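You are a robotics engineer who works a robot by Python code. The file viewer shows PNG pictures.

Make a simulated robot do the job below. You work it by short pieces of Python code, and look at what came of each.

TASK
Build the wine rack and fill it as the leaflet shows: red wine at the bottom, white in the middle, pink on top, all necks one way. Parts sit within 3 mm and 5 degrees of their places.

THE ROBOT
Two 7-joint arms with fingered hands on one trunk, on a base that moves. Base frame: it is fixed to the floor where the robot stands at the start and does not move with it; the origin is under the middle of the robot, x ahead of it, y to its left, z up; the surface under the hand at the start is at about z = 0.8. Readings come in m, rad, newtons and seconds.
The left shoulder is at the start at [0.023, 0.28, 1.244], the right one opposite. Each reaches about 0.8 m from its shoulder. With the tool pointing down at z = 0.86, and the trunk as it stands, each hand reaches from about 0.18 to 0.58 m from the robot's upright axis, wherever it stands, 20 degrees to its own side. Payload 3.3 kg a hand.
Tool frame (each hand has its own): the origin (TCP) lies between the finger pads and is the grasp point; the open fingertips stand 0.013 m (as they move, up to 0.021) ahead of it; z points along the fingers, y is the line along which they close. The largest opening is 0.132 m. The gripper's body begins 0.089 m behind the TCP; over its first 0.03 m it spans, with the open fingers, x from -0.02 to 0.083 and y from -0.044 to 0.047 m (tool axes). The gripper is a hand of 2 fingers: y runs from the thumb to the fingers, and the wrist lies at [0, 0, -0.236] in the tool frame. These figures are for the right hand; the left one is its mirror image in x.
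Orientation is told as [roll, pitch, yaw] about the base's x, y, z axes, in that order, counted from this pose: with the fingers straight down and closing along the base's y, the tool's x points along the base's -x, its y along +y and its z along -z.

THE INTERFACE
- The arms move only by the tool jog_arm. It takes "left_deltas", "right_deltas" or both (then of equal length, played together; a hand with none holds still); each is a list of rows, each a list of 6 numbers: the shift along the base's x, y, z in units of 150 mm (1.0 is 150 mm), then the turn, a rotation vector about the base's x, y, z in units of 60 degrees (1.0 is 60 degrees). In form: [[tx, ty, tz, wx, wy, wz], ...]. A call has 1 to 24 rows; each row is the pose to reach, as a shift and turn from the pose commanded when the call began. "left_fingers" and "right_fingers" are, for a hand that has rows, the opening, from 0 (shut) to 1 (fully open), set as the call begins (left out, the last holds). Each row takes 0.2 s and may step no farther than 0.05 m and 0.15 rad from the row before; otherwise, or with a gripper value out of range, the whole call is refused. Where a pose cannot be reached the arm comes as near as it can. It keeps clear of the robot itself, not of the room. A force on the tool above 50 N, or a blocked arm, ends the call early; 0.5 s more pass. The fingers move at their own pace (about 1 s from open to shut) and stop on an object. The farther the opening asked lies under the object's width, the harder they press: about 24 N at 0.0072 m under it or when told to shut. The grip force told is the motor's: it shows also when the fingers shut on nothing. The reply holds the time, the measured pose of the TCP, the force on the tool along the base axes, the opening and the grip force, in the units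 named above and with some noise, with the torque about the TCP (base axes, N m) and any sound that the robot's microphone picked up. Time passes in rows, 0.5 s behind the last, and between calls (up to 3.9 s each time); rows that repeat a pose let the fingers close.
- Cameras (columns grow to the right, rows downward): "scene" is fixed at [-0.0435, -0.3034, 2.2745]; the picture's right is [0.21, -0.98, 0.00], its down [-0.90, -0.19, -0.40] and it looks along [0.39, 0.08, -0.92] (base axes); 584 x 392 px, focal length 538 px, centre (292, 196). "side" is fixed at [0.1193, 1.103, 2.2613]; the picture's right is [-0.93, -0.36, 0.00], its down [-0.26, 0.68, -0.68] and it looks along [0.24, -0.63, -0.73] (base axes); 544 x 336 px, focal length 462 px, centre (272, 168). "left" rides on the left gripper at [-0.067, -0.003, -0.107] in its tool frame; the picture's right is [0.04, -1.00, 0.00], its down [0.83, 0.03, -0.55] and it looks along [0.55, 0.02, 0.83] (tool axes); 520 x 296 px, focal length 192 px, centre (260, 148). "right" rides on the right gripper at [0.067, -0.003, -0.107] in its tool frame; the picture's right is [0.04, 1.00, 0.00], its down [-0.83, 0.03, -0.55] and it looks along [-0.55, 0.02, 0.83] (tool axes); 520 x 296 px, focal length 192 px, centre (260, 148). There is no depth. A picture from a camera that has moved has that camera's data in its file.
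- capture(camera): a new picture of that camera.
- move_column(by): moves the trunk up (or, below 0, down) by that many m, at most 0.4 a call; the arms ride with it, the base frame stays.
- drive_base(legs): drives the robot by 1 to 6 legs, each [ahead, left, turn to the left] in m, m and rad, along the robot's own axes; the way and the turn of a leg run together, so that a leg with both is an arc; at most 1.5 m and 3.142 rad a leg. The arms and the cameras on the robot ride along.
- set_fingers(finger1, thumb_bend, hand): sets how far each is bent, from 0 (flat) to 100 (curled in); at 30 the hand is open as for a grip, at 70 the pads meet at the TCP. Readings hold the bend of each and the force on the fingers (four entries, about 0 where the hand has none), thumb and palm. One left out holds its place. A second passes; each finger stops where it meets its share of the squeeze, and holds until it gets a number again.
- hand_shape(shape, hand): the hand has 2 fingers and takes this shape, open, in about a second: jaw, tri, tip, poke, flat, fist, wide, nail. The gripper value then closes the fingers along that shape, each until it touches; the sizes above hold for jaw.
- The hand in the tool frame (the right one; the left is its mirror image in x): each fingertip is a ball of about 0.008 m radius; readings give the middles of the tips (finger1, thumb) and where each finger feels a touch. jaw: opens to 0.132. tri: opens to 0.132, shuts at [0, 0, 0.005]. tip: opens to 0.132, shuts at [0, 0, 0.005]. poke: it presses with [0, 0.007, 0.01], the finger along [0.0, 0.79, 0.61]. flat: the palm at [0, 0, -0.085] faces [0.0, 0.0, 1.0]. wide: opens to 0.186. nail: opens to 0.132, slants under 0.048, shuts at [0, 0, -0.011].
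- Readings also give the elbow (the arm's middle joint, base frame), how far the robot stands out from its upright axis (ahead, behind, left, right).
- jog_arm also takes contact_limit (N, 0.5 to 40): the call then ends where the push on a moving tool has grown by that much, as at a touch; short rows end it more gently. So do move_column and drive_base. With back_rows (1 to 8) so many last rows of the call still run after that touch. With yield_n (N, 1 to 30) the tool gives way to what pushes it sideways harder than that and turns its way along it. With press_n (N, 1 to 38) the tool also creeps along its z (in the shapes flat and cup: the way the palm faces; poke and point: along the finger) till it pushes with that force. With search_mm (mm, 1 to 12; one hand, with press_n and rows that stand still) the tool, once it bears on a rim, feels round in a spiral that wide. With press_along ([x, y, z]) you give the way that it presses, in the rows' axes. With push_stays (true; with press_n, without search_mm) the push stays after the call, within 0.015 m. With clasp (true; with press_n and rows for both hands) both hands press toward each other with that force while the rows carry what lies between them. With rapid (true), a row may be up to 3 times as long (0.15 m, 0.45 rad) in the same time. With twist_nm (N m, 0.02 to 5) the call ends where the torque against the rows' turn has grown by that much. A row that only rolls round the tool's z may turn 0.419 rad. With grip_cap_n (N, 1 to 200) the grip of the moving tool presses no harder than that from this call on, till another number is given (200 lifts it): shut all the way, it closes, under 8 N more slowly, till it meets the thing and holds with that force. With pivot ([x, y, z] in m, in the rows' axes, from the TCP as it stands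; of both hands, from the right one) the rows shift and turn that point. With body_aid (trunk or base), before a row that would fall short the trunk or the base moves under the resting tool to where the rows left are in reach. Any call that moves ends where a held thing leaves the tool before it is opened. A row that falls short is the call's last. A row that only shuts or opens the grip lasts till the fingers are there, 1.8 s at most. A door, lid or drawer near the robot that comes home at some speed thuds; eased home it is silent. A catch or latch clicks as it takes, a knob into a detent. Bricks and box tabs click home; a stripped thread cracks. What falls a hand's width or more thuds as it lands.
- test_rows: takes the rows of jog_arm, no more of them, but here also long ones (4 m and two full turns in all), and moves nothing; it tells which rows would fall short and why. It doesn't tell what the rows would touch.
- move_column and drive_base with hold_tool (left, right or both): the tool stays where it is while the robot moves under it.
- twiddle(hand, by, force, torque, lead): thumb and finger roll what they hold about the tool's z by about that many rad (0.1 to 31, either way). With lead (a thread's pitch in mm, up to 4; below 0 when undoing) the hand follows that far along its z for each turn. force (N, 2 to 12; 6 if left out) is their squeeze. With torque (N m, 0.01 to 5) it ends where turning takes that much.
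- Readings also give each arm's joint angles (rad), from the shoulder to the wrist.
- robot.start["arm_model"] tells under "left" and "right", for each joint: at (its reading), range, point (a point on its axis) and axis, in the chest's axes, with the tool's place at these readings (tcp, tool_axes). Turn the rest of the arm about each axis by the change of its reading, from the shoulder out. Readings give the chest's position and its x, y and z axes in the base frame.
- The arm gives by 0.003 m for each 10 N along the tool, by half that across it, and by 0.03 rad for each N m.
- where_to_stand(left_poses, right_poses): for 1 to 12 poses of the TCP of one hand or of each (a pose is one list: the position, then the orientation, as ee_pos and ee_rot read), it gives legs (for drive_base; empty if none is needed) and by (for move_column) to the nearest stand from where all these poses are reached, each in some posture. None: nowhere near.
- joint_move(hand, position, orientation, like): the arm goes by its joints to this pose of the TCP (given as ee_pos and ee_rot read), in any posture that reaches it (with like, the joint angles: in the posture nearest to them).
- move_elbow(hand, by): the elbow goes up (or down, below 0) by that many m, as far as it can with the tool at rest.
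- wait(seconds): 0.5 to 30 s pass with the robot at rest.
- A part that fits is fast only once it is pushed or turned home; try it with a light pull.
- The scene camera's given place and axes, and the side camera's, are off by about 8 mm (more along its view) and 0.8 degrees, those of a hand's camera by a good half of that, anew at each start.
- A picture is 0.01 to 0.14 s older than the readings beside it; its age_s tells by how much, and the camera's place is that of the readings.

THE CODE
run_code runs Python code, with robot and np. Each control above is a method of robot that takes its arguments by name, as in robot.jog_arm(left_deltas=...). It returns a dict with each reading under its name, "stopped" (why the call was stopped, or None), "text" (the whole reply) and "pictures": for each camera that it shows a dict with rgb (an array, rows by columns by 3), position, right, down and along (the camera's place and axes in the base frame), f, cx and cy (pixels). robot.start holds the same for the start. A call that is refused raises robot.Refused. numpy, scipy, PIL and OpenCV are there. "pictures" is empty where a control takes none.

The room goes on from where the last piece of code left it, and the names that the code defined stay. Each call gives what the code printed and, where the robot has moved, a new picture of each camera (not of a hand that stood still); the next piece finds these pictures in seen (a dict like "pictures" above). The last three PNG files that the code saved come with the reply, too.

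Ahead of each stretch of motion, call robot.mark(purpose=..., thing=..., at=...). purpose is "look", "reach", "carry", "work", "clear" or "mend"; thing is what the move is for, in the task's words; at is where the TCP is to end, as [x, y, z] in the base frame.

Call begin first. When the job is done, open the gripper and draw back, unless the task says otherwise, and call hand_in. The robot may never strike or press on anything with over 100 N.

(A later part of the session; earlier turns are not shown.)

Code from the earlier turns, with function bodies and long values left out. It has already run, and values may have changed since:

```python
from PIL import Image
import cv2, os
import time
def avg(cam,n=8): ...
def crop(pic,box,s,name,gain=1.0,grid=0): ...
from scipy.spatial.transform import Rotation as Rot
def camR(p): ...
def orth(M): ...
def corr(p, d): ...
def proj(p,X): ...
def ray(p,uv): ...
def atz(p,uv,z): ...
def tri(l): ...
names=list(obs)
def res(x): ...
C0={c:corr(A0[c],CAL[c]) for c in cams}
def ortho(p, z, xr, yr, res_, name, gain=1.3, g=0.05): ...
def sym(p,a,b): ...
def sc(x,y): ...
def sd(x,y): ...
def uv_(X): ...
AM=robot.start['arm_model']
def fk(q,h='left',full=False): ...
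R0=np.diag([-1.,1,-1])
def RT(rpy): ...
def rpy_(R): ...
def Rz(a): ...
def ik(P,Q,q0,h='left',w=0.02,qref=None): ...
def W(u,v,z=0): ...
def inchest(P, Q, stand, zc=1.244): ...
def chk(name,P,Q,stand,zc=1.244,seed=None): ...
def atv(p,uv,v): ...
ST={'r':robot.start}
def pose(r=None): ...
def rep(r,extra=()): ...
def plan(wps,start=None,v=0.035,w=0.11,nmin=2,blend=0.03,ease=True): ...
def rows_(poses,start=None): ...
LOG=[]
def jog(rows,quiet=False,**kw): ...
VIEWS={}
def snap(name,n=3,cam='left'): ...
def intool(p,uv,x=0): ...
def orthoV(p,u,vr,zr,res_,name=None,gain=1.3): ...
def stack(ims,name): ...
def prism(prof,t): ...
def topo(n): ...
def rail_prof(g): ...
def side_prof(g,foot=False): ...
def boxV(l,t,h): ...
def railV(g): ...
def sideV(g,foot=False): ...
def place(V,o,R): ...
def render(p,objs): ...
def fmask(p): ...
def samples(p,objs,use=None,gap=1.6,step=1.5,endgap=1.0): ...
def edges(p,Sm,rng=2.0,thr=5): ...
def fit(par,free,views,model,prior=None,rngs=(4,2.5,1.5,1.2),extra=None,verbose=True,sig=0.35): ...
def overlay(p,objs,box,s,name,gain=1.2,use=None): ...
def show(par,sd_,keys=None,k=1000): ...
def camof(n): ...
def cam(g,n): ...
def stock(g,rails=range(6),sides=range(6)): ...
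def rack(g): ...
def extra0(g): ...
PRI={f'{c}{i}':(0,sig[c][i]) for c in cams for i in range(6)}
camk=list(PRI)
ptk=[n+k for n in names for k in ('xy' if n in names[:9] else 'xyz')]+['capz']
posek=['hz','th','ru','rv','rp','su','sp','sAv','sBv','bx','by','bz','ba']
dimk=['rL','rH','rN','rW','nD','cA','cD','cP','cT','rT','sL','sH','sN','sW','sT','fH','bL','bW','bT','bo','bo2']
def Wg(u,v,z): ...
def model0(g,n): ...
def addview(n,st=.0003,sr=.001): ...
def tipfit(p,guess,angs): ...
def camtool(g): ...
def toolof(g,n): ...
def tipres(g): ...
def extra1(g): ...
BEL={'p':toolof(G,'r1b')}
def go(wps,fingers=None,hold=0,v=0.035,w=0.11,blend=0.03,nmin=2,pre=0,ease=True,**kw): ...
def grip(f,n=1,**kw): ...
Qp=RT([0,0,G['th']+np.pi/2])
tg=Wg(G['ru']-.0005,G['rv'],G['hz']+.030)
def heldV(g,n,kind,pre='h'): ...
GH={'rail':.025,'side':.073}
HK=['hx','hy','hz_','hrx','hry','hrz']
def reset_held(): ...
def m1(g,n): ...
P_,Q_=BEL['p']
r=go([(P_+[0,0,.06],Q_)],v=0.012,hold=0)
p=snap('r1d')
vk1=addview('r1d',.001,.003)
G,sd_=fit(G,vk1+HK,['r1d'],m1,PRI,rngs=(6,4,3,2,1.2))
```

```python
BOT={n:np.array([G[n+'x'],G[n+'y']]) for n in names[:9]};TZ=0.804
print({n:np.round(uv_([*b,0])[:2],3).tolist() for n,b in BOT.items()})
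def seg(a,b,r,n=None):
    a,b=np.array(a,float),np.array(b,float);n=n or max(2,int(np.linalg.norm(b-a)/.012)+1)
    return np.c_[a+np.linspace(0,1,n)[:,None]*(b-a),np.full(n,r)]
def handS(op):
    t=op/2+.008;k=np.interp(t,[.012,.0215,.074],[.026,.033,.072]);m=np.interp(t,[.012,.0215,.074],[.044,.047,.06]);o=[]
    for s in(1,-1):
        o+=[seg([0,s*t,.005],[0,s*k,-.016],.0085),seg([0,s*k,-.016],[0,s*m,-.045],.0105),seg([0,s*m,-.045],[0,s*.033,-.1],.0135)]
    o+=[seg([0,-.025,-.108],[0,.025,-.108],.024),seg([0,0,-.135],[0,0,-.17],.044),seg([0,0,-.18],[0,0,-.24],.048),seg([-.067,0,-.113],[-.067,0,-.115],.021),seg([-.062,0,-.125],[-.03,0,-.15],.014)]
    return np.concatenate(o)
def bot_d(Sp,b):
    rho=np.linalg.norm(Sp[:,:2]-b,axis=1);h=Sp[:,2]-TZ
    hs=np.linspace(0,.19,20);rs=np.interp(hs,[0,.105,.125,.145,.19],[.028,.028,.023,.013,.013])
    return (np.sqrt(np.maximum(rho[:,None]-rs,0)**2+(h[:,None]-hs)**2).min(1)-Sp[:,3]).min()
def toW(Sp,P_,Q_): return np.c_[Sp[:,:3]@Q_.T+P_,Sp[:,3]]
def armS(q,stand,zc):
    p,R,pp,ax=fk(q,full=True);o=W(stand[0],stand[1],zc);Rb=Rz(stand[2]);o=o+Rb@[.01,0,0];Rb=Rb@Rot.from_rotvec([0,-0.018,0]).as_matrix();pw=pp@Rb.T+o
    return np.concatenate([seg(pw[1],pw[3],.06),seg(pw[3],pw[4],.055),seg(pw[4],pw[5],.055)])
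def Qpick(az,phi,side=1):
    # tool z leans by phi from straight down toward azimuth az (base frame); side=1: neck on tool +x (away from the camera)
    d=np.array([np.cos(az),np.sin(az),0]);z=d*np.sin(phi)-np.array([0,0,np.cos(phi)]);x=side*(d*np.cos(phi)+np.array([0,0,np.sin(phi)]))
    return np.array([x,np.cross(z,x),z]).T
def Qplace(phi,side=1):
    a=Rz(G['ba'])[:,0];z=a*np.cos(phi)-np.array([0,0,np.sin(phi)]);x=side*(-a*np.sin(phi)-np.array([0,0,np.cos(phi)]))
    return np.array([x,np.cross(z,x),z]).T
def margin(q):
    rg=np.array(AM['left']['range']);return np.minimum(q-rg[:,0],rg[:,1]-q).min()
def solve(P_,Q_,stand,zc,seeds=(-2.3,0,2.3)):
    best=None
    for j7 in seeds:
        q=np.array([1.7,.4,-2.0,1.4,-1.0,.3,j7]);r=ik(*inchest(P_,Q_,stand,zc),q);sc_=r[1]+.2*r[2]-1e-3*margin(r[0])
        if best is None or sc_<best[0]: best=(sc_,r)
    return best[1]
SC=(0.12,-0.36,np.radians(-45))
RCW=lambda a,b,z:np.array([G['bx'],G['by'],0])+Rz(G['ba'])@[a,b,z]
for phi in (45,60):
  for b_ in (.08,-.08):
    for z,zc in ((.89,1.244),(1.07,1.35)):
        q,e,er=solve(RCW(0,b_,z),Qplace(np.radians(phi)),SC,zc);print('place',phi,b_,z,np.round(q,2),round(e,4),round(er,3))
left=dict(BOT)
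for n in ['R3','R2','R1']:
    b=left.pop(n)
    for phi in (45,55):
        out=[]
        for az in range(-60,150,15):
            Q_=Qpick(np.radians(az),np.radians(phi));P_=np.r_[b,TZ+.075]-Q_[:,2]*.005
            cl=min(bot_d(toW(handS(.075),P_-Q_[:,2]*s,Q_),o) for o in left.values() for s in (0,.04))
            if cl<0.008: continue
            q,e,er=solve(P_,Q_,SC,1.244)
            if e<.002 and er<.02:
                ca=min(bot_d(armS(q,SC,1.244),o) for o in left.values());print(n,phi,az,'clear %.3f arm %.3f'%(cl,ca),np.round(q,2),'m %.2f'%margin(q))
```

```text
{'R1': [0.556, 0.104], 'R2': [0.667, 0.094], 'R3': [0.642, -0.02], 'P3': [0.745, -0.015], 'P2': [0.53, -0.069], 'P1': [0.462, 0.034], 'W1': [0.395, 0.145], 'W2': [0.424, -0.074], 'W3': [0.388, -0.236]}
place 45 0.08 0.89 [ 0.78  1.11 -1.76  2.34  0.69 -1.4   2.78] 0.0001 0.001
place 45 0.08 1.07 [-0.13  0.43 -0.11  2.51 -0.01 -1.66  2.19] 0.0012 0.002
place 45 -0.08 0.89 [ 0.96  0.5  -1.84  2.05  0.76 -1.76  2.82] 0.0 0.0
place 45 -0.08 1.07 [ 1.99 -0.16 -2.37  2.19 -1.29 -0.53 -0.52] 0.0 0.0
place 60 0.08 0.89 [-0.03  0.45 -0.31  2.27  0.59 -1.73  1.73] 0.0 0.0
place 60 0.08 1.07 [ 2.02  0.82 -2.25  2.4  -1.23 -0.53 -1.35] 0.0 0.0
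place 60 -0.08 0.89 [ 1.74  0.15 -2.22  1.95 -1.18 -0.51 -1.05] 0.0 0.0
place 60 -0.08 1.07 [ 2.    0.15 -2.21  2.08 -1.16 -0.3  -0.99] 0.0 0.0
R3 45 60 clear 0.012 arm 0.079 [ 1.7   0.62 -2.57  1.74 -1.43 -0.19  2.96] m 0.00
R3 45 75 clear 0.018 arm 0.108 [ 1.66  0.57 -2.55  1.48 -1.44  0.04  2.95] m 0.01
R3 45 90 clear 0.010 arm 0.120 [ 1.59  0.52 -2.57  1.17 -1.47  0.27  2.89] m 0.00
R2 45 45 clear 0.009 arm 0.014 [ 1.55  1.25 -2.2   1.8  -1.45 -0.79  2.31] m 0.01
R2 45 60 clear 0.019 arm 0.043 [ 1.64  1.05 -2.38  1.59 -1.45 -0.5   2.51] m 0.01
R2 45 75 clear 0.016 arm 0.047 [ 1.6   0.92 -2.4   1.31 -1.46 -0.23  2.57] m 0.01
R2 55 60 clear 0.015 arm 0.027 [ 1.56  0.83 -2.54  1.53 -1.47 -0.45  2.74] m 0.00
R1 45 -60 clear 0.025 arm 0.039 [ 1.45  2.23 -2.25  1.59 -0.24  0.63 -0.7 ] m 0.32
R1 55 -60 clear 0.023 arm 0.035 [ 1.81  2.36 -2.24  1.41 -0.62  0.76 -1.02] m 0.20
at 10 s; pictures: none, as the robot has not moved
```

```python
m_=AM['left'];AX=np.array(m_['axis']);AX/=np.linalg.norm(AX,axis=1)[:,None];PT=np.array(m_['point']);AT=np.array(m_['at']);RG=np.array(m_['range']);TCP0=np.array(m_['tcp']);TQ0=orth(np.array(m_['tool_axes']).T)
KK=[np.array([[0,-a[2],a[1]],[a[2],0,-a[0]],[-a[1],a[0],0]]) for a in AX];KK2=[k@k for k in KK];I3=np.eye(3)
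def fk(q,h='left',full=False):
    R=I3;t=np.zeros(3);pts=np.empty((7,3));axs=np.empty((7,3));d=np.asarray(q)-AT;s=np.sin(d);c=1-np.cos(d)
    for i in range(7):
        pts[i]=R@PT[i]+t;axs[i]=R@AX[i];R=R@(I3+s[i]*KK[i]+c[i]*KK2[i]);t=pts[i]-R@PT[i]
    P=R@TCP0+t;Q=R@TQ0
    return (P,Q,pts,axs) if full else (P,Q)
MID=RG.mean(1);HALF=(RG[:,1]-RG[:,0])/2
def ik(P,Q,q0,n=60,k=.25):
    q=np.clip(np.array(q0,float),RG[:,0]+.02,RG[:,1]-.02)
    for it in range(n):
        p,R,pp,ax=fk(q,full=True);rv=cv2.Rodrigues(Q@R.T)[0].ravel();e=np.r_[P-p,rv*.2]
        J=np.r_[np.cross(ax,p-pp).T,ax.T*.2];x=(q-MID)/HALF;wv=1/(1+(np.abs(x)/.93)**30)
        Ji=(J*wv).T@np.linalg.inv((J*wv)@J.T+1e-5*np.eye(6)+np.eye(6)*(e@e)*.05);g=-k*x**5*(1 if it<n-6 else 0)
        dq=Ji@e+g-Ji@(J@g);mx=abs(dq).max()
        q=np.clip(q+dq*min(1,.3/max(mx,1e-9)),RG[:,0]+.01,RG[:,1]-.01)
        if mx<2e-3 and e@e<1e-7: break
    p,R=fk(q);return q,np.linalg.norm(P-p),np.linalg.norm(cv2.Rodrigues(Q@R.T)[0])
def solve(P_,Q_,stand,zc,seeds=(-2.0,0,2.0)):
    best=None
    for j7 in seeds:
        r=ik(*inchest(P_,Q_,stand,zc),[1.7,.5,-2.0,1.5,-.9,.1,j7]);sc_=r[1]+.2*r[2]-1e-2*margin(r[0])
        if best is None or sc_<best[0]: best=(sc_,r)
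    return best[1]
t=time.time()
def options(n,others,stand,zc=1.244,phis=(45,55),side=1,pr=True):
    res_=[]
    for phi in phis:
        for az in range(-150,150,10):
            Q_=Qpick(np.radians(az),np.radians(phi),side);P_=np.r_[BOT[n],TZ+.075]-Q_[:,2]*.005
            cl=min([bot_d(toW(handS(.072),P_-Q_[:,2]*s,Q_),BOT[o]) for o in others for s in (0,.04)]+[1])
            if cl<0.01: continue
            q,e,er=solve(P_,Q_,stand,zc)
            if e<.001 and er<.01 and margin(q)>.08:
                ca=min([bot_d(armS(q,stand,zc),BOT[o]) for o in others]+[1])
                if ca>.015: res_.append((phi,az,round(cl,3),round(ca,3),np.round(q,1).tolist()))
    return res_
rest=['P1','P2','P3','W1','W2','W3']
for stand in [(0.12,-0.36,np.radians(-45)),(0.13,-0.25,np.radians(-55))]:
    print('STAND',stand)
    for n,oth in [('R1',['R2','R3']),('R2',['R3']),('R3',[])]:
        for o in options(n,oth+rest,stand): print(n,o)
    for b_ in (.08,-.08):
        for phi in (45,55):
            q,e,er=solve(RCW(0,b_,.885),Qplace(np.radians(phi)),stand,1.244);print('place',phi,b_,np.round(q,2),round(e,4),round(er,3))
print(time.time()-t)
```

```text
STAND (0.12, -0.36, np.float64(-0.7853981633974483))
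R1 (45, -130, np.float64(0.012), np.float64(0.112), [0.6, 1.4, -2.0, 0.4, 0.3, 1.7, -1.0])
R1 (45, -120, np.float64(0.02), np.float64(0.114), [1.0, 1.4, -2.3, 0.6, -0.5, 1.6, -1.6])
R1 (45, -100, np.float64(0.031), np.float64(0.12), [1.3, 1.7, -2.4, 1.0, -0.2, 1.3, -1.1])
R1 (45, -90, np.float64(0.035), np.float64(0.109), [1.4, 1.9, -2.3, 1.1, -0.4, 1.1, -1.1])
R1 (45, -80, np.float64(0.037), np.float64(0.087), [1.6, 2.0, -2.2, 1.2, -0.8, 0.9, -1.2])
R1 (45, -70, np.float64(0.032), np.float64(0.062), [1.7, 2.2, -2.2, 1.4, -0.8, 0.7, -1.1])
R1 (45, -60, np.float64(0.026), np.float64(0.039), [1.7, 2.3, -2.1, 1.6, -0.6, 0.6, -0.9])
R1 (55, -70, np.float64(0.032), np.float64(0.063), [1.9, 2.2, -2.3, 1.1, -0.9, 0.9, -1.3])
R1 (55, -60, np.float64(0.023), np.float64(0.035), [1.9, 2.4, -2.2, 1.4, -0.8, 0.7, -1.1])
R2 (45, -70, np.float64(0.053), np.float64(0.103), [1.2, 1.7, -2.3, 1.1, 0.3, 0.9, -0.2])
R2 (45, -60, np.float64(0.046), np.float64(0.094), [1.3, 1.9, -2.3, 1.3, 0.0, 0.7, -0.4])
R2 (45, -50, np.float64(0.041), np.float64(0.075), [1.2, 1.9, -2.2, 1.5, 0.1, 0.4, -0.2])
R2 (45, -40, np.float64(0.037), np.float64(0.059), [0.8, 1.9, -2.0, 1.6, 0.4, 0.2, 0.0])
R2 (45, -30, np.float64(0.031), np.float64(0.051), [1.0, 1.9, -2.1, 1.8, 0.3, -0.0, 0.0])
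R2 (45, -20, np.float64(0.025), np.float64(0.033), [0.6, 1.9, -1.8, 1.9, 0.4, -0.3, 0.2])
R2 (45, -10, np.float64(0.018), np.float64(0.015), [0.4, 1.8, -1.7, 2.0, 0.4, -0.5, 0.4])
R2 (55, -60, np.float64(0.046), np.float64(0.067), [2.3, 2.1, -2.3, 1.0, -1.0, 0.6, -1.2])
R2 (55, -50, np.float64(0.041), np.float64(0.046), [2.2, 2.3, -2.2, 1.3, -0.8, 0.4, -0.9])
R2 (55, -40, np.float64(0.031), np.float64(0.023), [2.1, 2.4, -2.3, 1.6, -0.5, 0.2, -0.7])
R3 (45, -110, np.float64(0.015), np.float64(0.129), [1.1, 1.4, -1.8, 0.9, -1.0, 1.1, -1.5])
R3 (45, -100, np.float64(0.019), np.float64(0.137), [0.7, 1.6, -1.5, 1.2, -0.4, 1.0, -1.0])
R3 (45, -90, np.float64(0.025), np.float64(0.112), [0.6, 1.7, -1.6, 1.4, -0.0, 0.8, -0.6])
R3 (45, -80, np.float64(0.029), np.float64(0.089), [0.5, 1.8, -1.6, 1.6, 0.2, 0.6, -0.4])
R3 (45, -70, np.float64(0.027), np.float64(0.063), [0.4, 1.8, -1.6, 1.7, 0.3, 0.4, -0.3])
R3 (45, -60, np.float64(0.021), np.float64(0.038), [0.4, 1.8, -1.6, 1.8, 0.4, 0.2, -0.2])
R3 (45, -50, np.float64(0.013), np.float64(0.016), [0.3, 1.8, -1.6, 2.0, 0.5, -0.0, -0.1])
R3 (55, -110, np.float64(0.015), np.float64(0.116), [0.8, 1.4, -1.8, 0.8, -0.1, 1.4, -0.9])
R3 (55, -100, np.float64(0.02), np.float64(0.104), [0.4, 1.5, -1.5, 1.0, 0.4, 1.2, -0.4])
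R3 (55, -90, np.float64(0.026), np.float64(0.081), [0.2, 1.6, -1.4, 1.2, 0.7, 0.9, -0.2])
R3 (55, -80, np.float64(0.029), np.float64(0.058), [0.2, 1.6, -1.6, 1.4, 0.8, 0.7, -0.2])
R3 (55, -70, np.float64(0.027), np.float64(0.038), [0.2, 1.7, -1.7, 1.5, 0.8, 0.5, -0.2])
R3 (55, -60, np.float64(0.019), np.float64(0.022), [0.1, 1.7, -1.6, 1.7, 0.9, 0.2, -0.1])
place 45 0.08 [ 0.95  1.05 -2.03  2.32  0.91 -1.39  2.7 ] 0.0001 0.001
place 55 0.08 [-0.04  0.6  -0.5   2.29  0.76 -1.59  1.8 ] 0.0 0.0
place 45 -0.08 [ 1.03  0.46 -1.98  2.02  0.97 -1.77  2.73] 0.0 0.0
place 55 -0.08 [ 0.65  0.47 -1.34  2.01  0.74 -1.79  2.42] 0.0 0.0
STAND (0.13, -0.25, np.float64(-0.9599310885968813))
R1 (45, -130, np.float64(0.012), np.float64(0.112), [0.6, 1.8, -1.8, 1.3, -0.4, 1.2, -1.5])
R1 (45, -120, np.float64(0.02), np.float64(0.129), [0.9, 1.9, -2.1, 1.4, -0.3, 1.1, -1.3])
R1 (45, -110, np.float64(0.025), np.float64(0.145), [1.2, 2.0, -2.2, 1.5, -0.5, 1.0, -1.4])
R1 (45, -100, np.float64(0.031), np.float64(0.134), [1.5, 2.2, -2.2, 1.5, -0.7, 0.8, -1.4])
R1 (45, -90, np.float64(0.035), np.float64(0.111), [1.5, 2.3, -2.2, 1.6, -0.6, 0.7, -1.2])
R1 (45, -80, np.float64(0.037), np.float64(0.087), [1.4, 2.4, -2.2, 1.8, -0.4, 0.6, -1.0])
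R1 (45, -70, np.float64(0.032), np.float64(0.062), [1.3, 2.4, -2.3, 1.9, -0.1, 0.5, -0.8])
R1 (45, -60, np.float64(0.026), np.float64(0.039), [1.3, 2.5, -2.4, 2.0, 0.0, 0.4, -0.7])
R1 (55, -130, np.float64(0.011), np.float64(0.122), [1.1, 1.7, -2.4, 1.1, -0.2, 1.5, -1.4])
R1 (55, -110, np.float64(0.026), np.float64(0.155), [1.5, 1.9, -2.5, 1.2, -0.6, 1.3, -1.5])
R1 (55, -100, np.float64(0.032), np.float64(0.142), [1.7, 2.1, -2.4, 1.3, -0.9, 1.1, -1.6])
R1 (55, -90, np.float64(0.035), np.float64(0.118), [1.7, 2.3, -2.3, 1.4, -0.9, 0.9, -1.4])
R1 (55, -80, np.float64(0.039), np.float64(0.091), [1.6, 2.4, -2.3, 1.6, -0.6, 0.8, -1.2])
R2 (45, -140, np.float64(0.058), np.float64(0.137), [1.0, 1.2, -2.4, 0.4, -0.4, 1.8, -1.6])
R2 (45, -130, np.float64(0.062), np.float64(0.152), [1.1, 1.3, -2.3, 0.5, -0.7, 1.6, -1.7])
R2 (45, -120, np.float64(0.068), np.float64(0.167), [1.1, 1.5, -2.1, 0.7, -0.8, 1.4, -1.6])
R2 (45, -110, np.float64(0.075), np.float64(0.191), [0.9, 1.7, -2.1, 1.1, 0.1, 1.2, -0.8])
R2 (45, -100, np.float64(0.075), np.float64(0.184), [1.2, 1.8, -2.2, 1.2, -0.1, 1.1, -0.8])
R2 (45, -90, np.float64(0.067), np.float64(0.17), [1.5, 2.0, -2.2, 1.4, -0.4, 0.9, -0.9])
R2 (45, -80, np.float64(0.06), np.float64(0.144), [1.8, 2.2, -2.2, 1.5, -0.7, 0.6, -1.0])
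R2 (45, -70, np.float64(0.053), np.float64(0.131), [1.5, 2.2, -2.2, 1.7, -0.3, 0.5, -0.7])
R2 (45, -60, np.float64(0.046), np.float64(0.105), [1.5, 2.3, -2.2, 1.8, -0.2, 0.3, -0.5])
R2 (45, -50, np.float64(0.041), np.float64(0.081), [1.5, 2.3, -2.3, 1.9, -0.1, 0.1, -0.4])
R2 (45, -40, np.float64(0.037), np.float64(0.062), [1.4, 2.2, -2.3, 2.0, 0.1, -0.1, -0.3])
R2 (45, -30, np.float64(0.031), np.float64(0.051), [1.5, 2.3, -2.4, 2.1, 0.1, -0.3, -0.2])
R2 (45, -20, np.float64(0.025), np.float64(0.033), [1.7, 2.4, -2.4, 2.2, -0.1, -0.6, -0.2])
R2 (45, -10, np.float64(0.018), np.float64(0.015), [1.9, 2.5, -2.5, 2.3, -0.1, -0.8, -0.1])
R2 (55, -120, np.float64(0.068), np.float64(0.123), [0.2, 1.3, -1.4, 0.4, 0.0, 1.8, -1.0])
R2 (55, -90, np.float64(0.067), np.float64(0.142), [1.9, 2.0, -2.5, 1.1, -0.8, 1.0, -1.3])
R2 (55, -80, np.float64(0.06), np.float64(0.117), [2.0, 2.2, -2.3, 1.3, -0.9, 0.8, -1.2])
R2 (55, -70, np.float64(0.053), np.float64(0.1), [1.9, 2.4, -2.2, 1.5, -0.7, 0.6, -1.0])
R2 (55, -60, np.float64(0.046), np.float64(0.083), [1.8, 2.4, -2.3, 1.7, -0.4, 0.5, -0.7])
R2 (55, -50, np.float64(0.041), np.float64(0.051), [1.7, 2.5, -2.4, 1.8, -0.1, 0.3, -0.6])
R3 (45, -110, np.float64(0.015), np.float64(0.129), [0.6, 1.8, -1.6, 1.6, -0.1, 0.8, -0.8])
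R3 (45, -100, np.float64(0.019), np.float64(0.14), [0.5, 1.8, -1.6, 1.7, 0.1, 0.6, -0.6])
R3 (45, -90, np.float64(0.025), np.float64(0.115), [0.4, 1.9, -1.7, 1.8, 0.3, 0.4, -0.5])
R3 (45, -80, np.float64(0.029), np.float64(0.089), [0.3, 1.9, -1.7, 1.9, 0.5, 0.2, -0.4])
R3 (45, -70, np.float64(0.027), np.float64(0.063), [0.2, 1.9, -1.7, 2.1, 0.6, 0.0, -0.3])
R3 (45, -60, np.float64(0.021), np.float64(0.038), [0.1, 1.8, -1.6, 2.2, 0.7, -0.2, -0.3])
R3 (45, -50, np.float64(0.013), np.float64(0.016), [0.0, 1.8, -1.6, 2.3, 0.9, -0.4, -0.3])
R3 (55, -110, np.float64(0.015), np.float64(0.145), [0.3, 1.7, -1.6, 1.4, 0.5, 1.0, -0.5])
R3 (55, -100, np.float64(0.02), np.float64(0.134), [0.3, 1.7, -1.7, 1.5, 0.7, 0.8, -0.4])
R3 (55, -90, np.float64(0.026), np.float64(0.107), [0.4, 1.7, -1.9, 1.7, 0.7, 0.6, -0.4])
R3 (55, -80, np.float64(0.029), np.float64(0.08), [0.0, 1.7, -1.6, 1.8, 0.9, 0.3, -0.3])
R3 (55, -70, np.float64(0.027), np.float64(0.053), [-0.1, 1.7, -1.6, 1.9, 1.0, 0.1, -0.3])
R3 (55, -60, np.float64(0.019), np.float64(0.028), [-0.1, 1.7, -1.6, 2.0, 1.1, -0.1, -0.4])
place 45 0.08 [ 1.36  0.64 -2.56  2.28  1.14 -1.73  2.99] 0.0056 0.076
place 55 0.08 [ 0.44  0.83 -1.18  2.27  0.7  -1.75  2.53] 0.0 0.0
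place 45 -0.08 [ 0.98  0.3  -1.83  1.79  0.95 -1.89  2.74] 0.0 0.0
place 55 -0.08 [ 1.67 -0.04 -2.21  1.72 -1.3  -0.45 -0.86] 0.0 0.0
10.529905796051025
at 10 s; pictures: none, as the robot has not moved
```

```python
print('cart',atz(C0['side'],(531.7,283.5),0))
def basepose(): return np.array(ST['r']['robot x, y, heading'])
def standxy(s): return np.r_[W(s[0],s[1])[:2],s[2]]
def carry_to(P_,Q_,b_from,b_to):
    R=Rz(b_to[2]-b_from[2]);return np.r_[b_to[:2],0]+R@(P_-np.r_[b_from[:2],0]),R@Q_
def drive(s,**kw):
    b=basepose();t=standxy(s);d=(Rz(b[2]).T@np.r_[t[:2]-b[:2],0])[:2];th=t[2]-b[2]
    V=np.eye(2) if abs(th)<1e-4 else np.array([[np.sin(th),-(1-np.cos(th))],[1-np.cos(th),np.sin(th)]])/th
    a=np.linalg.solve(V,d);r=robot.drive_base(legs=[[float(a[0]),float(a[1]),float(th)]],**kw);ST['r']=r;rep(r)
    BEL['p']=pose();print('base off',basepose()-t);return r
def Qheld(yaw,g=None):
    # tool orientation that sets the held part upright along yaw
    g=g or G;return RT([0,0,yaw])@Rot.from_rotvec([g['hrx'],g['hry'],g['hrz']]).as_matrix().T
BEL['p']=toolof(G,'r1d')
Ph,Qh=carry_to(RCW(.02,0,1.07),Qheld(G['ba']+np.pi/2),standxy(SC),basepose())
print(Ph,np.degrees(rpy_(Qh)))
P_,Q_=BEL['p']
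r=go([(P_+[0,0,.05],Q_),(Ph,Qh)],v=0.03,w=0.09)
if not r['stopped']: r=drive(SC)
p=snap('c1a');crop(p,(0,0,520,296),2.7,'a.png',1.1,20)
```

```text
cart [-0.7382 -0.5691  0.    ]
[0.42   0.2761 1.07  ] [  4.4928  -0.3271 106.5211]
t 12.7 stop None pos [0.4216 0.2757 1.0703] rot [  4.5  -0.3 106.2] F [1.1, -0.8, 0.0] T [0.02, -0.01, 0.02] w 0.0069 grip 24.1 q [ 2.25  0.43 -2.23  1.52 -1.29  0.68 -0.32] base [-0.0022, 0.0011, 0.001] chz 1.2438
  >> left joints allow a turn about the tool's z of: [2.793, -3.316]
t 15.5 stop None pos [ 0.5117 -0.4834  1.0703] rot [ 4.4 -0.2 61.5] F [-0.3, -0.1, -0.7] T [-0.02, 0.0, -0.01] w 0.007 grip 24.1 q [ 2.25  0.43 -2.22  1.52 -1.29  0.68 -0.31] base [0.0194, -0.3791, -0.787] chz 1.2437
base off [-0.     -0.0001 -0.0016]
at 15 s; pictures: scene, right, left, side, a.png
```

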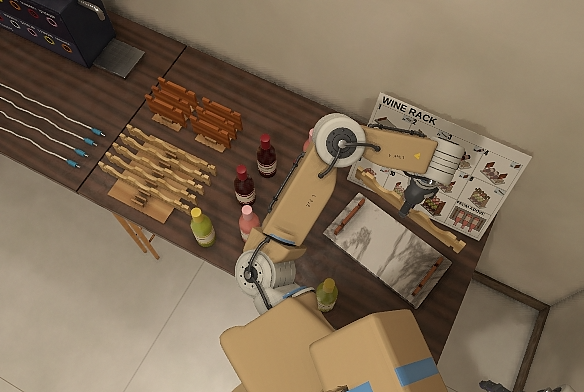

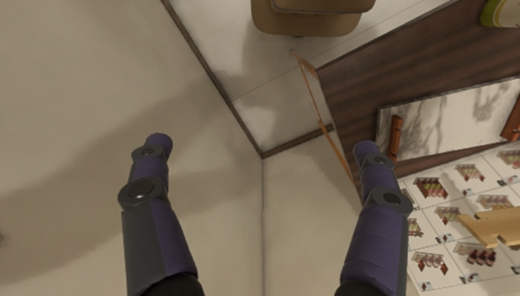

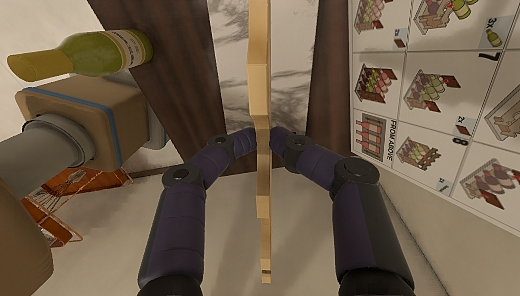

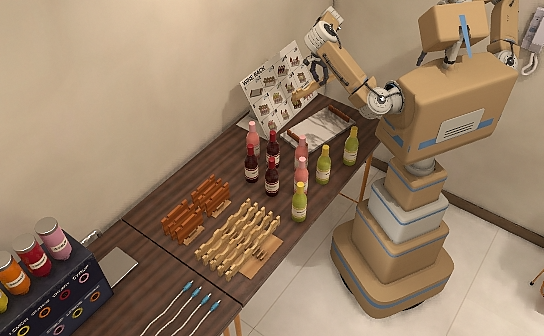

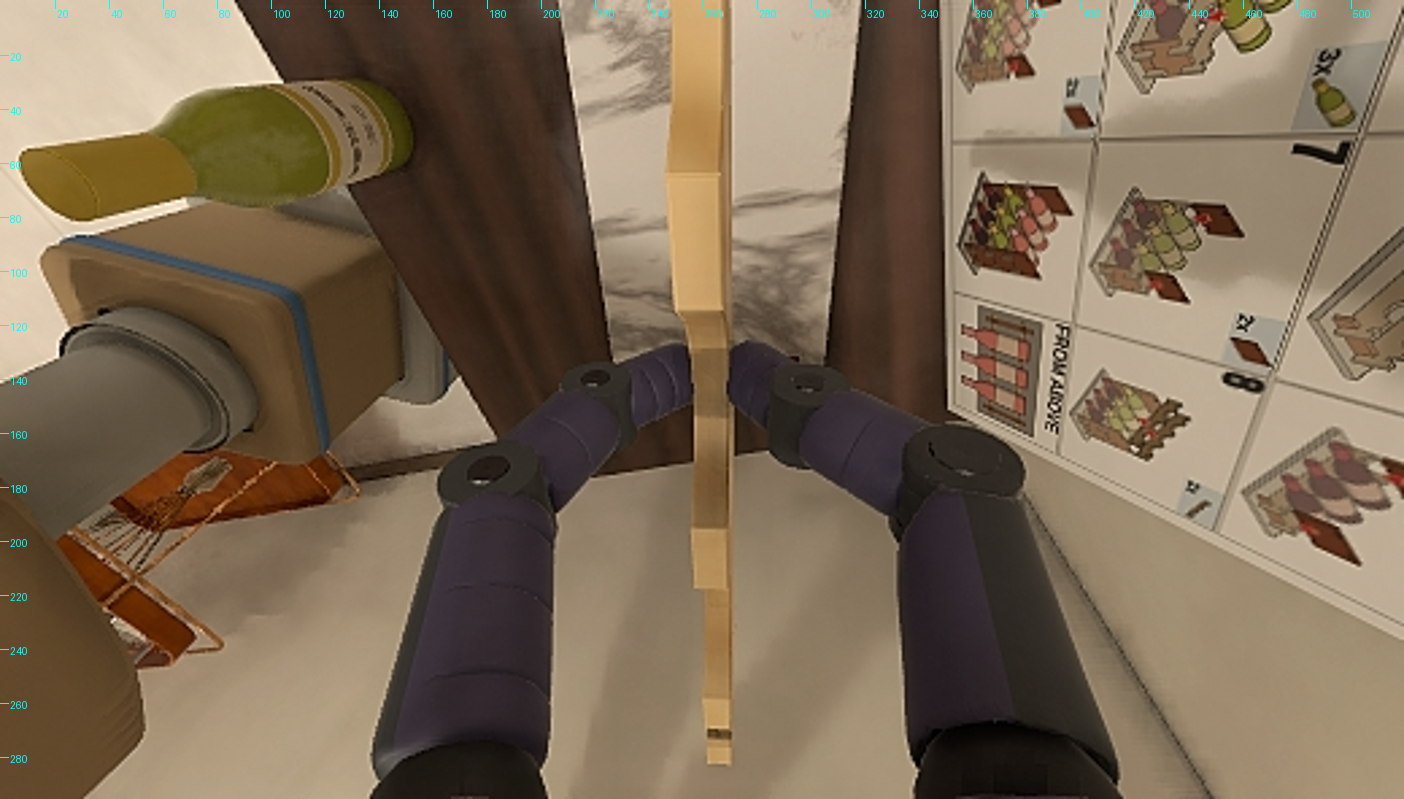

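```python
snap('Rc1',cam='right');snap('Sc1',cam='scene');snap('Dc1',cam='side')
def tcp_for(o,yaw,kind,g=None):
    # TCP pose that puts the held part's foot middle at o, upright along yaw
    g=g or G;Q_=Qheld(yaw,g);return o+[0,0,GH[kind]]-Q_@[g['hx'],g['hy'],g['hz_']],Q_
def railseat(level,a,g=None):
    g=g or G;return np.array([g['bx'],g['by'],g['bz']+g['fH']-2*g['nD']+level*(g['rH']+g['sH']-4*g['nD'])])+Rz(g['ba'])@[a*g['sN']/2,0,0]
P_,Q_=tcp_for(railseat(0,1),G['ba']+np.pi/2,'rail');print(P_)
r=go([(P_+[0,0,.069],Q_)],v=0.03)
p=snap('c1b');snap('Rc2',cam='right');snap('Sc2',cam='scene');snap('Dc2',cam='side')
def m2(g,n): return cam(g,n),rack(g)+[heldV(g,n,'rail')],None
overlay(*m2(G,'c1b')[:2],(100,0,520,296),3.3,'a.png')
overlay(cam(G,'Rc2'),rack(G)+[heldV(G,'c1b','rail')],(360,70,520,220),7,'b.png')
overlay(cam(G,'Sc2'),rack(G)+[heldV(G,'c1b','rail')],(310,170,470,320),7,'c.png')
```

```text
[ 0.5292 -0.4935  0.8498]
t 17.9 stop None pos [ 0.5282 -0.493   0.9192] rot [ 4.3 -0.2 61.7] F [-0.2, 0.0, -1.0] T [0.02, -0.02, 0.0] w 0.007 grip 24.1 q [ 1.87  0.44 -2.22  1.42 -1.1   0.4  -0.3 ] base [0.0195, -0.3788, -0.787] chz 1.245
  >> left joints allow a turn about the tool's z of: [2.793, -3.491]
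at 18 s; pictures: scene, left, side, a.png, b.png, c.png
```

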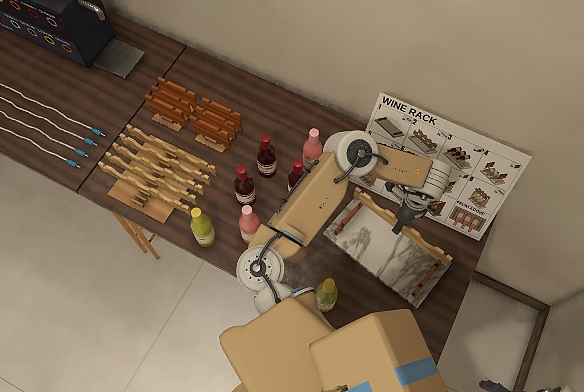

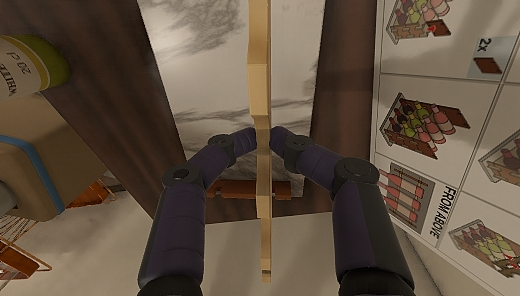

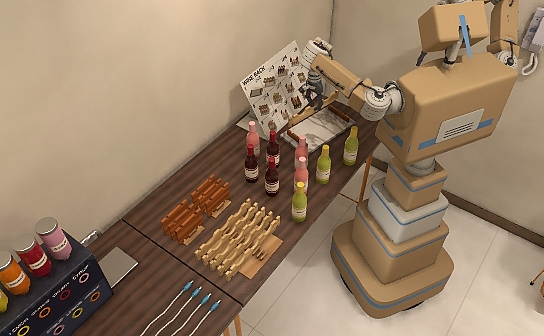

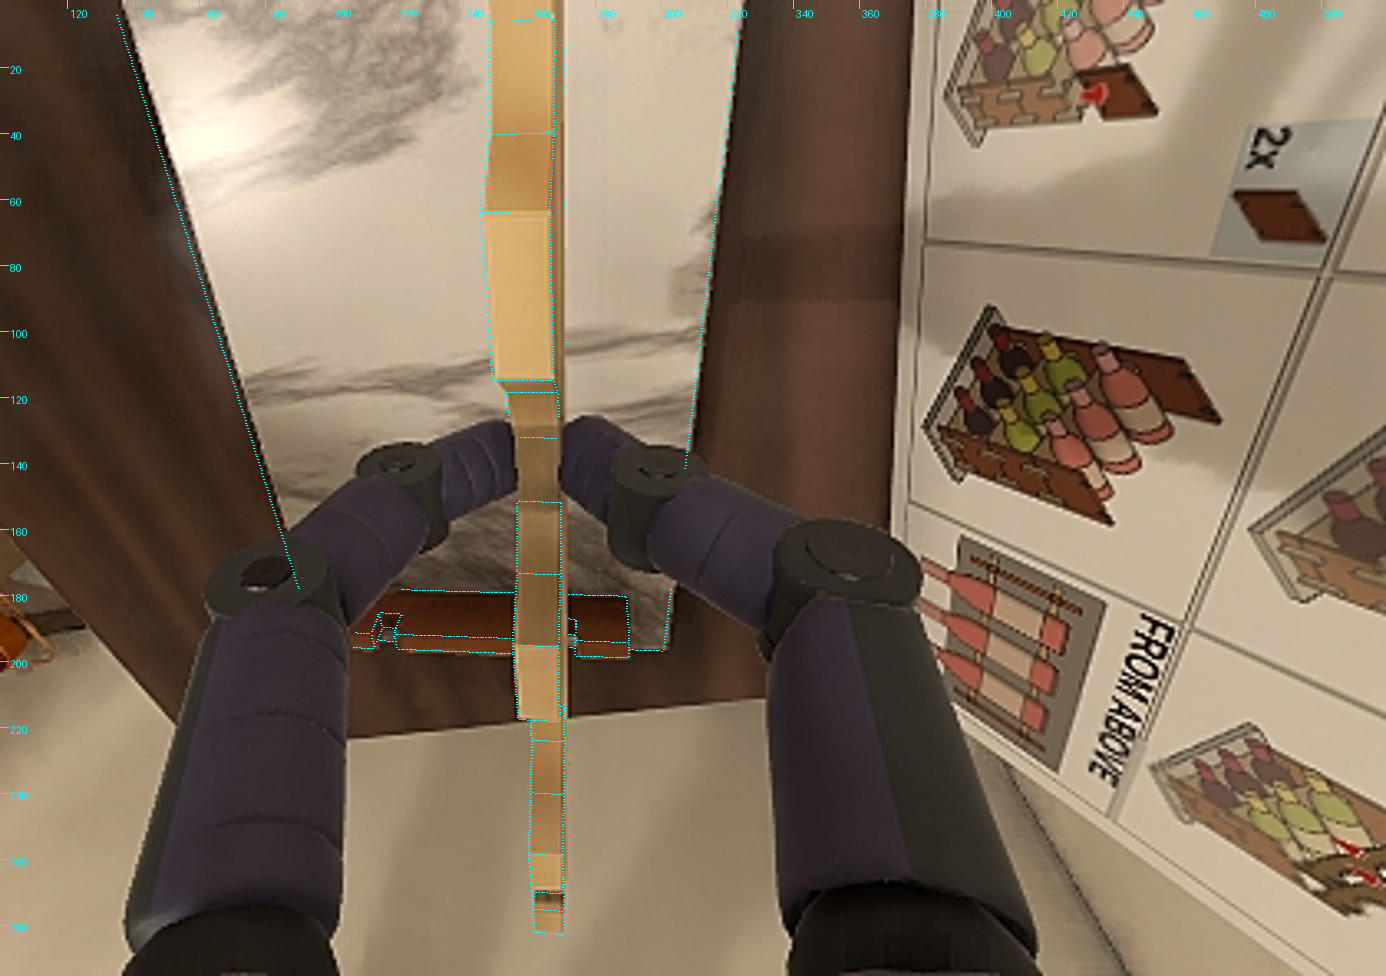

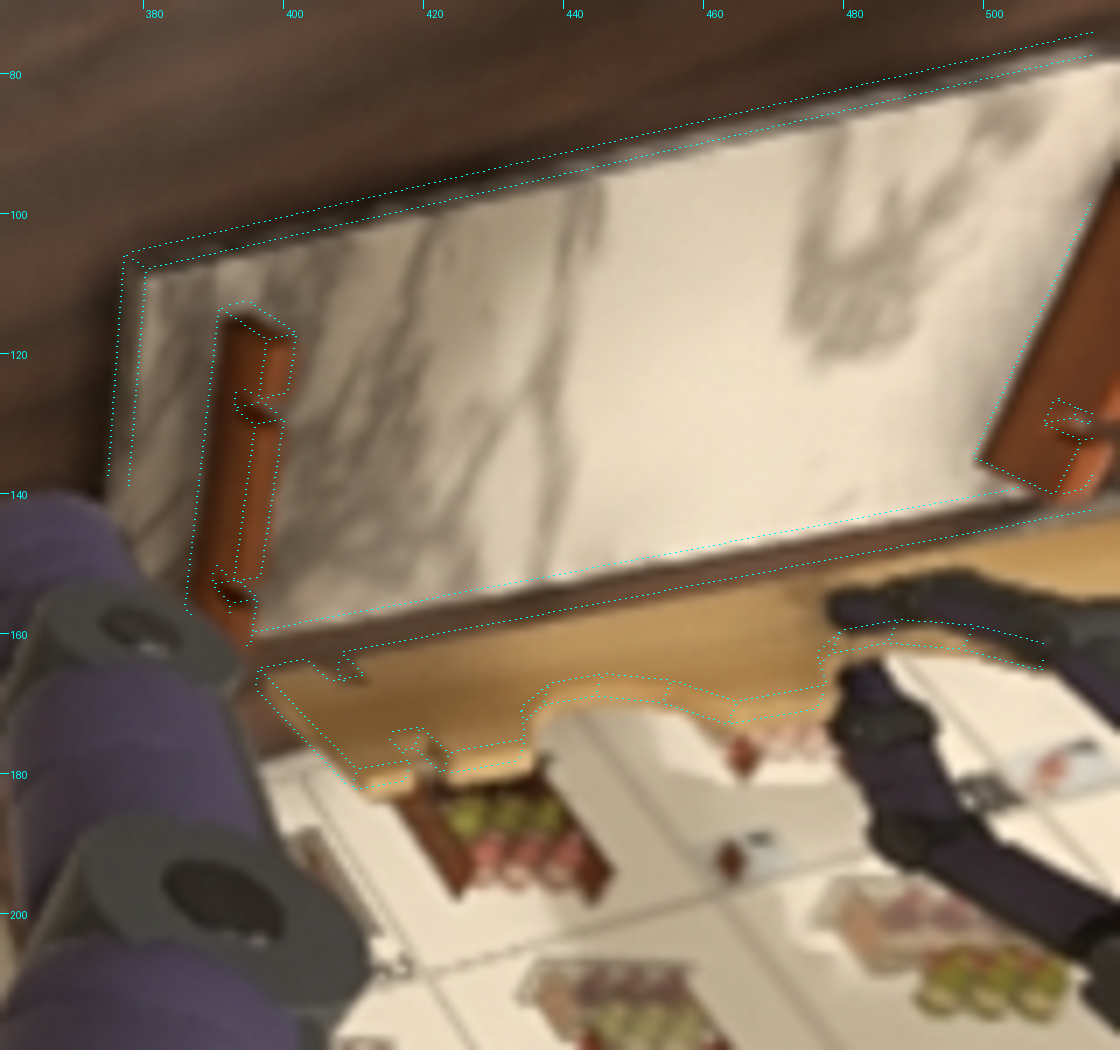

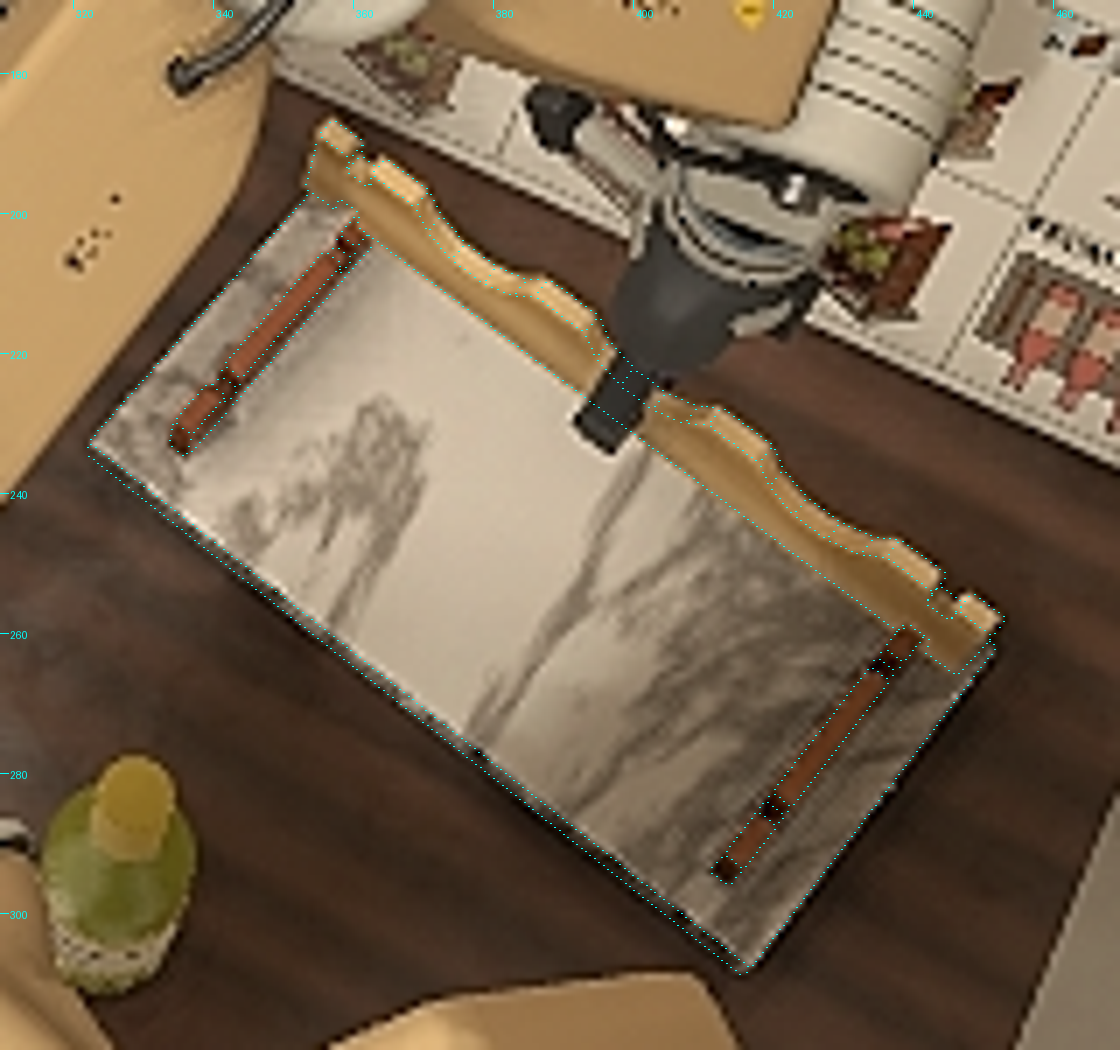

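```python
def spmask(p,Sp,grow=1.0,pad=1.5):
    H,Wd=p['rgb'].shape[:2];yy,xx=np.mgrid[0:H,0:Wd];Dn=np.stack([(xx+.5-p['cx'])/p['f'],(yy+.5-p['cy'])/p['f'],np.ones((H,Wd))],-1).astype(np.float32);Dn/=np.linalg.norm(Dn,axis=2)[...,None]
    C=(Sp[:,:3]-p['position'])@camR(p);m=np.zeros((H,Wd),bool)
    for c,r in zip(C,Sp[:,3]*grow):
        d=np.linalg.norm(c)
        if d<r*1.3: continue
        m|=Dn@(c/d).astype(np.float32)>np.cos(np.arcsin(r/d)+pad/p['f'])
    return m.astype(np.uint8)
def fingS(t):
    k=np.interp(t,[.009,.016,.0215,.074],[.023,.029,.033,.072]);m=np.interp(t,[.009,.0215,.074],[.042,.046,.06]);o=[]
    for s in(1,-1):
        o+=[seg([0,s*t,.004],[0,s*k,-.016],.0088,8),seg([-.003,s*k,-.016],[.003,s*k,-.016],.0105,2),seg([0,s*k,-.016],[0,s*m,-.045],.0105,10),seg([-.003,s*m,-.045],[.003,s*m,-.045],.013,2),seg([0,s*m,-.045],[0,s*.033,-.1],.0125,16)]
    return np.concatenate(o)
def robotS(r):
    o=np.array(r['chest position']);Rb=np.array(r['chest axes']).T;p,R,pp,ax=fk(r['left_joint angles'],full=True);pw=pp@Rb.T+o
    return np.concatenate([seg(pw[0],pw[1],.08,3),seg(pw[1],pw[3],.07,8),seg(pw[3],pw[4],.062,8),seg(pw[4],pw[5],.06,3),toW(handS(r['left_width']),*pose(r))])
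def botS(left):
    return np.concatenate([np.r_[seg([*BOT[n],TZ+.025],[*BOT[n],TZ+.115],.03,6),seg([*BOT[n],TZ+.13],[*BOT[n],TZ+.183],.016,6)] for n in left]+[np.zeros((0,4))])
STAND_B=list(BOT)
def setmask(n,r=None,t=None,bottles=True):
    r=r or VIEWS[n]['r'];p=VIEWS[n];c=cam(G,n);k=camof(n);m=np.zeros(p['rgb'].shape[:2],np.uint8)
    if k=='left':
        t=t or abs(r['left_fingertips'][0][1]-r['left_fingertips'][1][1])/2
        m|=spmask(dict(camtool(G),rgb=p['rgb']),fingS(t),pad=2.5)
    else:
        m|=spmask(c,robotS(r))
        if k=='right':
            q=dict(p);q.pop('mask',None);m|=cv2.dilate(cv2.morphologyEx(fmask(q),cv2.MORPH_CLOSE,np.ones((25,25),np.uint8)),np.ones((5,5),np.uint8))
    if bottles and STAND_B and k in('side','scene'): m|=spmask(c,botS(STAND_B))
    for poly in p.get('polys',[]): cv2.fillPoly(m,[np.array(poly,np.int32)],1)
    p['mask']=m
def snap(name,n=3,cam='left'):
    p=avg(cam,n);p['tcp']=pose();p['r']={k:v for k,v in ST['r'].items() if k not in('pictures','arm_model')};VIEWS[name]=p;setmask(name);return p
for n,i in [('r1a',0),('r1b',1),('r1c',3),('r1d',4)]: setmask(n,LOG[i])
setmask('L0',robot.start)
for n in ['c1b','Rc2','Sc2','Dc2']: setmask(n,LOG[-1])
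rc1=dict(LOG[-1]);rc1['left_joint angles']=LOG[-2]['left_joint angles'];rc1['left_ee_pos']=VIEWS['c1a']['tcp'][0]
for n in ['c1a','Rc1','Sc1','Dc1']: setmask(n,rc1)
def mview(n,box=None,s=1):
    p=VIEWS[n];a=p['rgb'].copy();a[p['mask']>0]=a[p['mask']>0]*.6+np.array([0,0,100]);return Image.fromarray(a)
im=Image.new('RGB',(1110,1030));im.paste(mview('c1b'),(0,0));im.paste(mview('r1a'),(530,0));im.paste(mview('Rc2'),(0,300));im.paste(mview('L0'),(530,300));im.paste(mview('Sc2'),(0,600));im.paste(mview('Dc2'),(590,600));im.save('a.png')
def modelA(g,n):
    c=cam(g,n)
    if n in('r1a','r1b','L0','D0'): return c,stock(g),None
    if n in('D1','R0'): return c,rack(g),None
    if n in('S0','S1'): return c,stock(g)+rack(g),None
    if n in('c1a','Rc1'): return c,rack(g)+[heldV(g,'c1a','rail')],None if n=='c1a' else [0,1,2]
    if n=='Sc1': return c,rack(g)+[heldV(g,'c1a','rail')]+stock(g,range(1,6)),[0,1,2]+list(range(4,15))
    if n in('c1b','Rc2'): return c,rack(g)+[heldV(g,'c1b','rail')],None
    if n in('Sc2','Dc2'): return c,rack(g)+[heldV(g,'c1b','rail')]+stock(g,range(1,6)),None
vk=[k for n in('r1a','r1b','L0') for k in [f'{n}_{i}' for i in range(6)]]+addview('c1a',.001,.002)+addview('c1b',.001,.002)+addview('Rc1',.001,.002)+addview('Rc2',.001,.002)+addview('R0',.0007,.002)
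t=time.time()
G,sd_=fit(G,camk+ptk+posek+dimk+vk+['hw_a','hw_b']+HK,['r1a','r1b','L0','D0','D1','R0','S0','S1','c1a','c1b','Rc1','Rc2','Sc1','Sc2','Dc2'],modelA,PRI,extra=extra1,rngs=(3,2,1.5,1.2))
print(time.time()-t);show(G,sd_,camk);show(G,sd_,posek+['capz','hw_a','hw_b']);show(G,sd_,dimk);show(G,sd_,vk);show(G,sd_,HK)
overlay(*m2(G,'c1b')[:2],(190,150,320,296),8,'b.png',1.6)
overlay(cam(G,'Rc2'),rack(G)+[heldV(G,'c1b','rail')],(360,70,520,220),7,'c.png')
```

```text
{'r1a': (2030, 0.17), 'r1b': (1995, 0.2), 'L0': (650, 0.14), 'D0': (774, 0.14), 'D1': (90, 0.08), 'R0': (424, 0.18), 'S0': (1123, 0.13), 'S1': (1294, 0.12), 'c1a': (530, 0.19), 'c1b': (675, 0.18), 'Rc1': (401, 0.13), 'Rc2': (558, 0.15), 'Sc1': (1467, 0.12), 'Sc2': (1506, 0.12), 'Dc2': (824, 0.14)}
49.203041791915894
scene0=7.42(1.36)  scene1=2.76(1.23)  scene2=12.26(1.00)  scene3=6.57(0.73)  scene4=2.43(0.85)  scene5=-6.40(0.95)  side0=7.99(1.83)  side1=-2.51(2.07)  side2=1.61(1.29)  side3=5.08(1.07)  side4=-4.31(1.01)  side5=3.86(1.06)  left0=-3.41(0.24)  left1=-0.69(0.21)  left2=-2.38(0.41)  left3=-3.31(1.09)  left4=-3.77(1.24)  left5=-6.19(1.17)  right0=-1.75(0.81)  right1=-4.25(1.01)  right2=-8.13(0.90)  right3=11.10(1.70)  right4=-7.36(1.38)  right5=-0.26(1.47)
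hz=804.35(0.56)  th=-269.22(1.03)  ru=399.59(0.44)  rv=374.72(0.60)  rp=35.99(0.02)  su=679.49(0.47)  sp=36.08(0.04)  sAv=454.54(0.62)  sBv=294.80(0.60)  bx=495.43(0.68)  by=-474.84(0.58)  bz=816.67(0.68)  ba=-495.86(1.15)  capz=993.93(0.64)  hw_a=21.76(0.30)  hw_b=16.21(0.30)
rL=310.31(0.25)  rH=50.07(0.09)  rN=269.73(0.19)  rW=10.65(0.16)  nD=12.25(0.07)  cA=28.10(0.07)  cD=20.04(0.03)  cP=80.08(0.05)  cT=28.33(0.03)  rT=9.00(0.02)  sL=129.75(0.13)  sH=87.71(0.10)  sN=75.97(0.11)  sW=9.84(0.09)  sT=8.94(0.05)  fH=28.06(0.15)  bL=329.62(0.29)  bW=169.35(0.19)  bT=14.62(0.30)  bo=-0.15(0.13)  bo2=0.06(0.10)
r1a_0=0.84(0.43)  r1a_1=-1.09(0.41)  r1a_2=0.58(0.40)  r1a_3=-0.99(1.13)  r1a_4=0.53(1.06)  r1a_5=-0.42(0.99)  r1b_0=-0.76(0.43)  r1b_1=0.40(0.41)  r1b_2=0.07(0.40)  r1b_3=-1.47(1.10)  r1b_4=0.44(1.04)  r1b_5=0.18(0.97)  L0_0=0.59(0.50)  L0_1=0.23(0.48)  L0_2=-0.69(0.44)  L0_3=-0.42(1.34)  L0_4=1.67(1.22)  L0_5=-0.74(1.06)  c1a_0=-0.55(0.74)  c1a_1=-0.12(0.91)  c1a_2=0.23(0.78)  c1a_3=0.11(1.95)  c1a_4=-0.75(1.64)  c1a_5=-0.39(1.63)  c1b_0=0.41(0.62)  c1b_1=-0.57(0.59)  c1b_2=-1.24(0.59)  c1b_3=3.09(1.32)  c1b_4=-1.74(1.37)  c1b_5=0.98(1.16)  Rc1_0=-0.26(0.68)  Rc1_1=-0.04(0.81)  Rc1_2=0.31(0.86)  Rc1_3=-0.40(1.57)  Rc1_4=-0.94(1.43)  Rc1_5=-0.02(1.36)  Rc2_0=-0.24(0.67)  Rc2_1=-0.88(0.77)  Rc2_2=0.09(0.80)  Rc2_3=1.57(1.54)  Rc2_4=-0.53(1.39)  Rc2_5=-0.72(1.32)  R0_0=0.15(0.61)  R0_1=0.22(0.62)  R0_2=-0.44(0.63)  R0_3=0.60(1.50)  R0_4=0.29(1.51)  R0_5=0.70(1.33)
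hx=-0.41(0.25)  hy=1.07(0.16)  hz_=4.42(0.40)  hrx=81.54(1.53)  hry=8.75(1.46)  hrz=-2.98(1.35)
at 18 s; pictures: a.png, b.png, c.png
```

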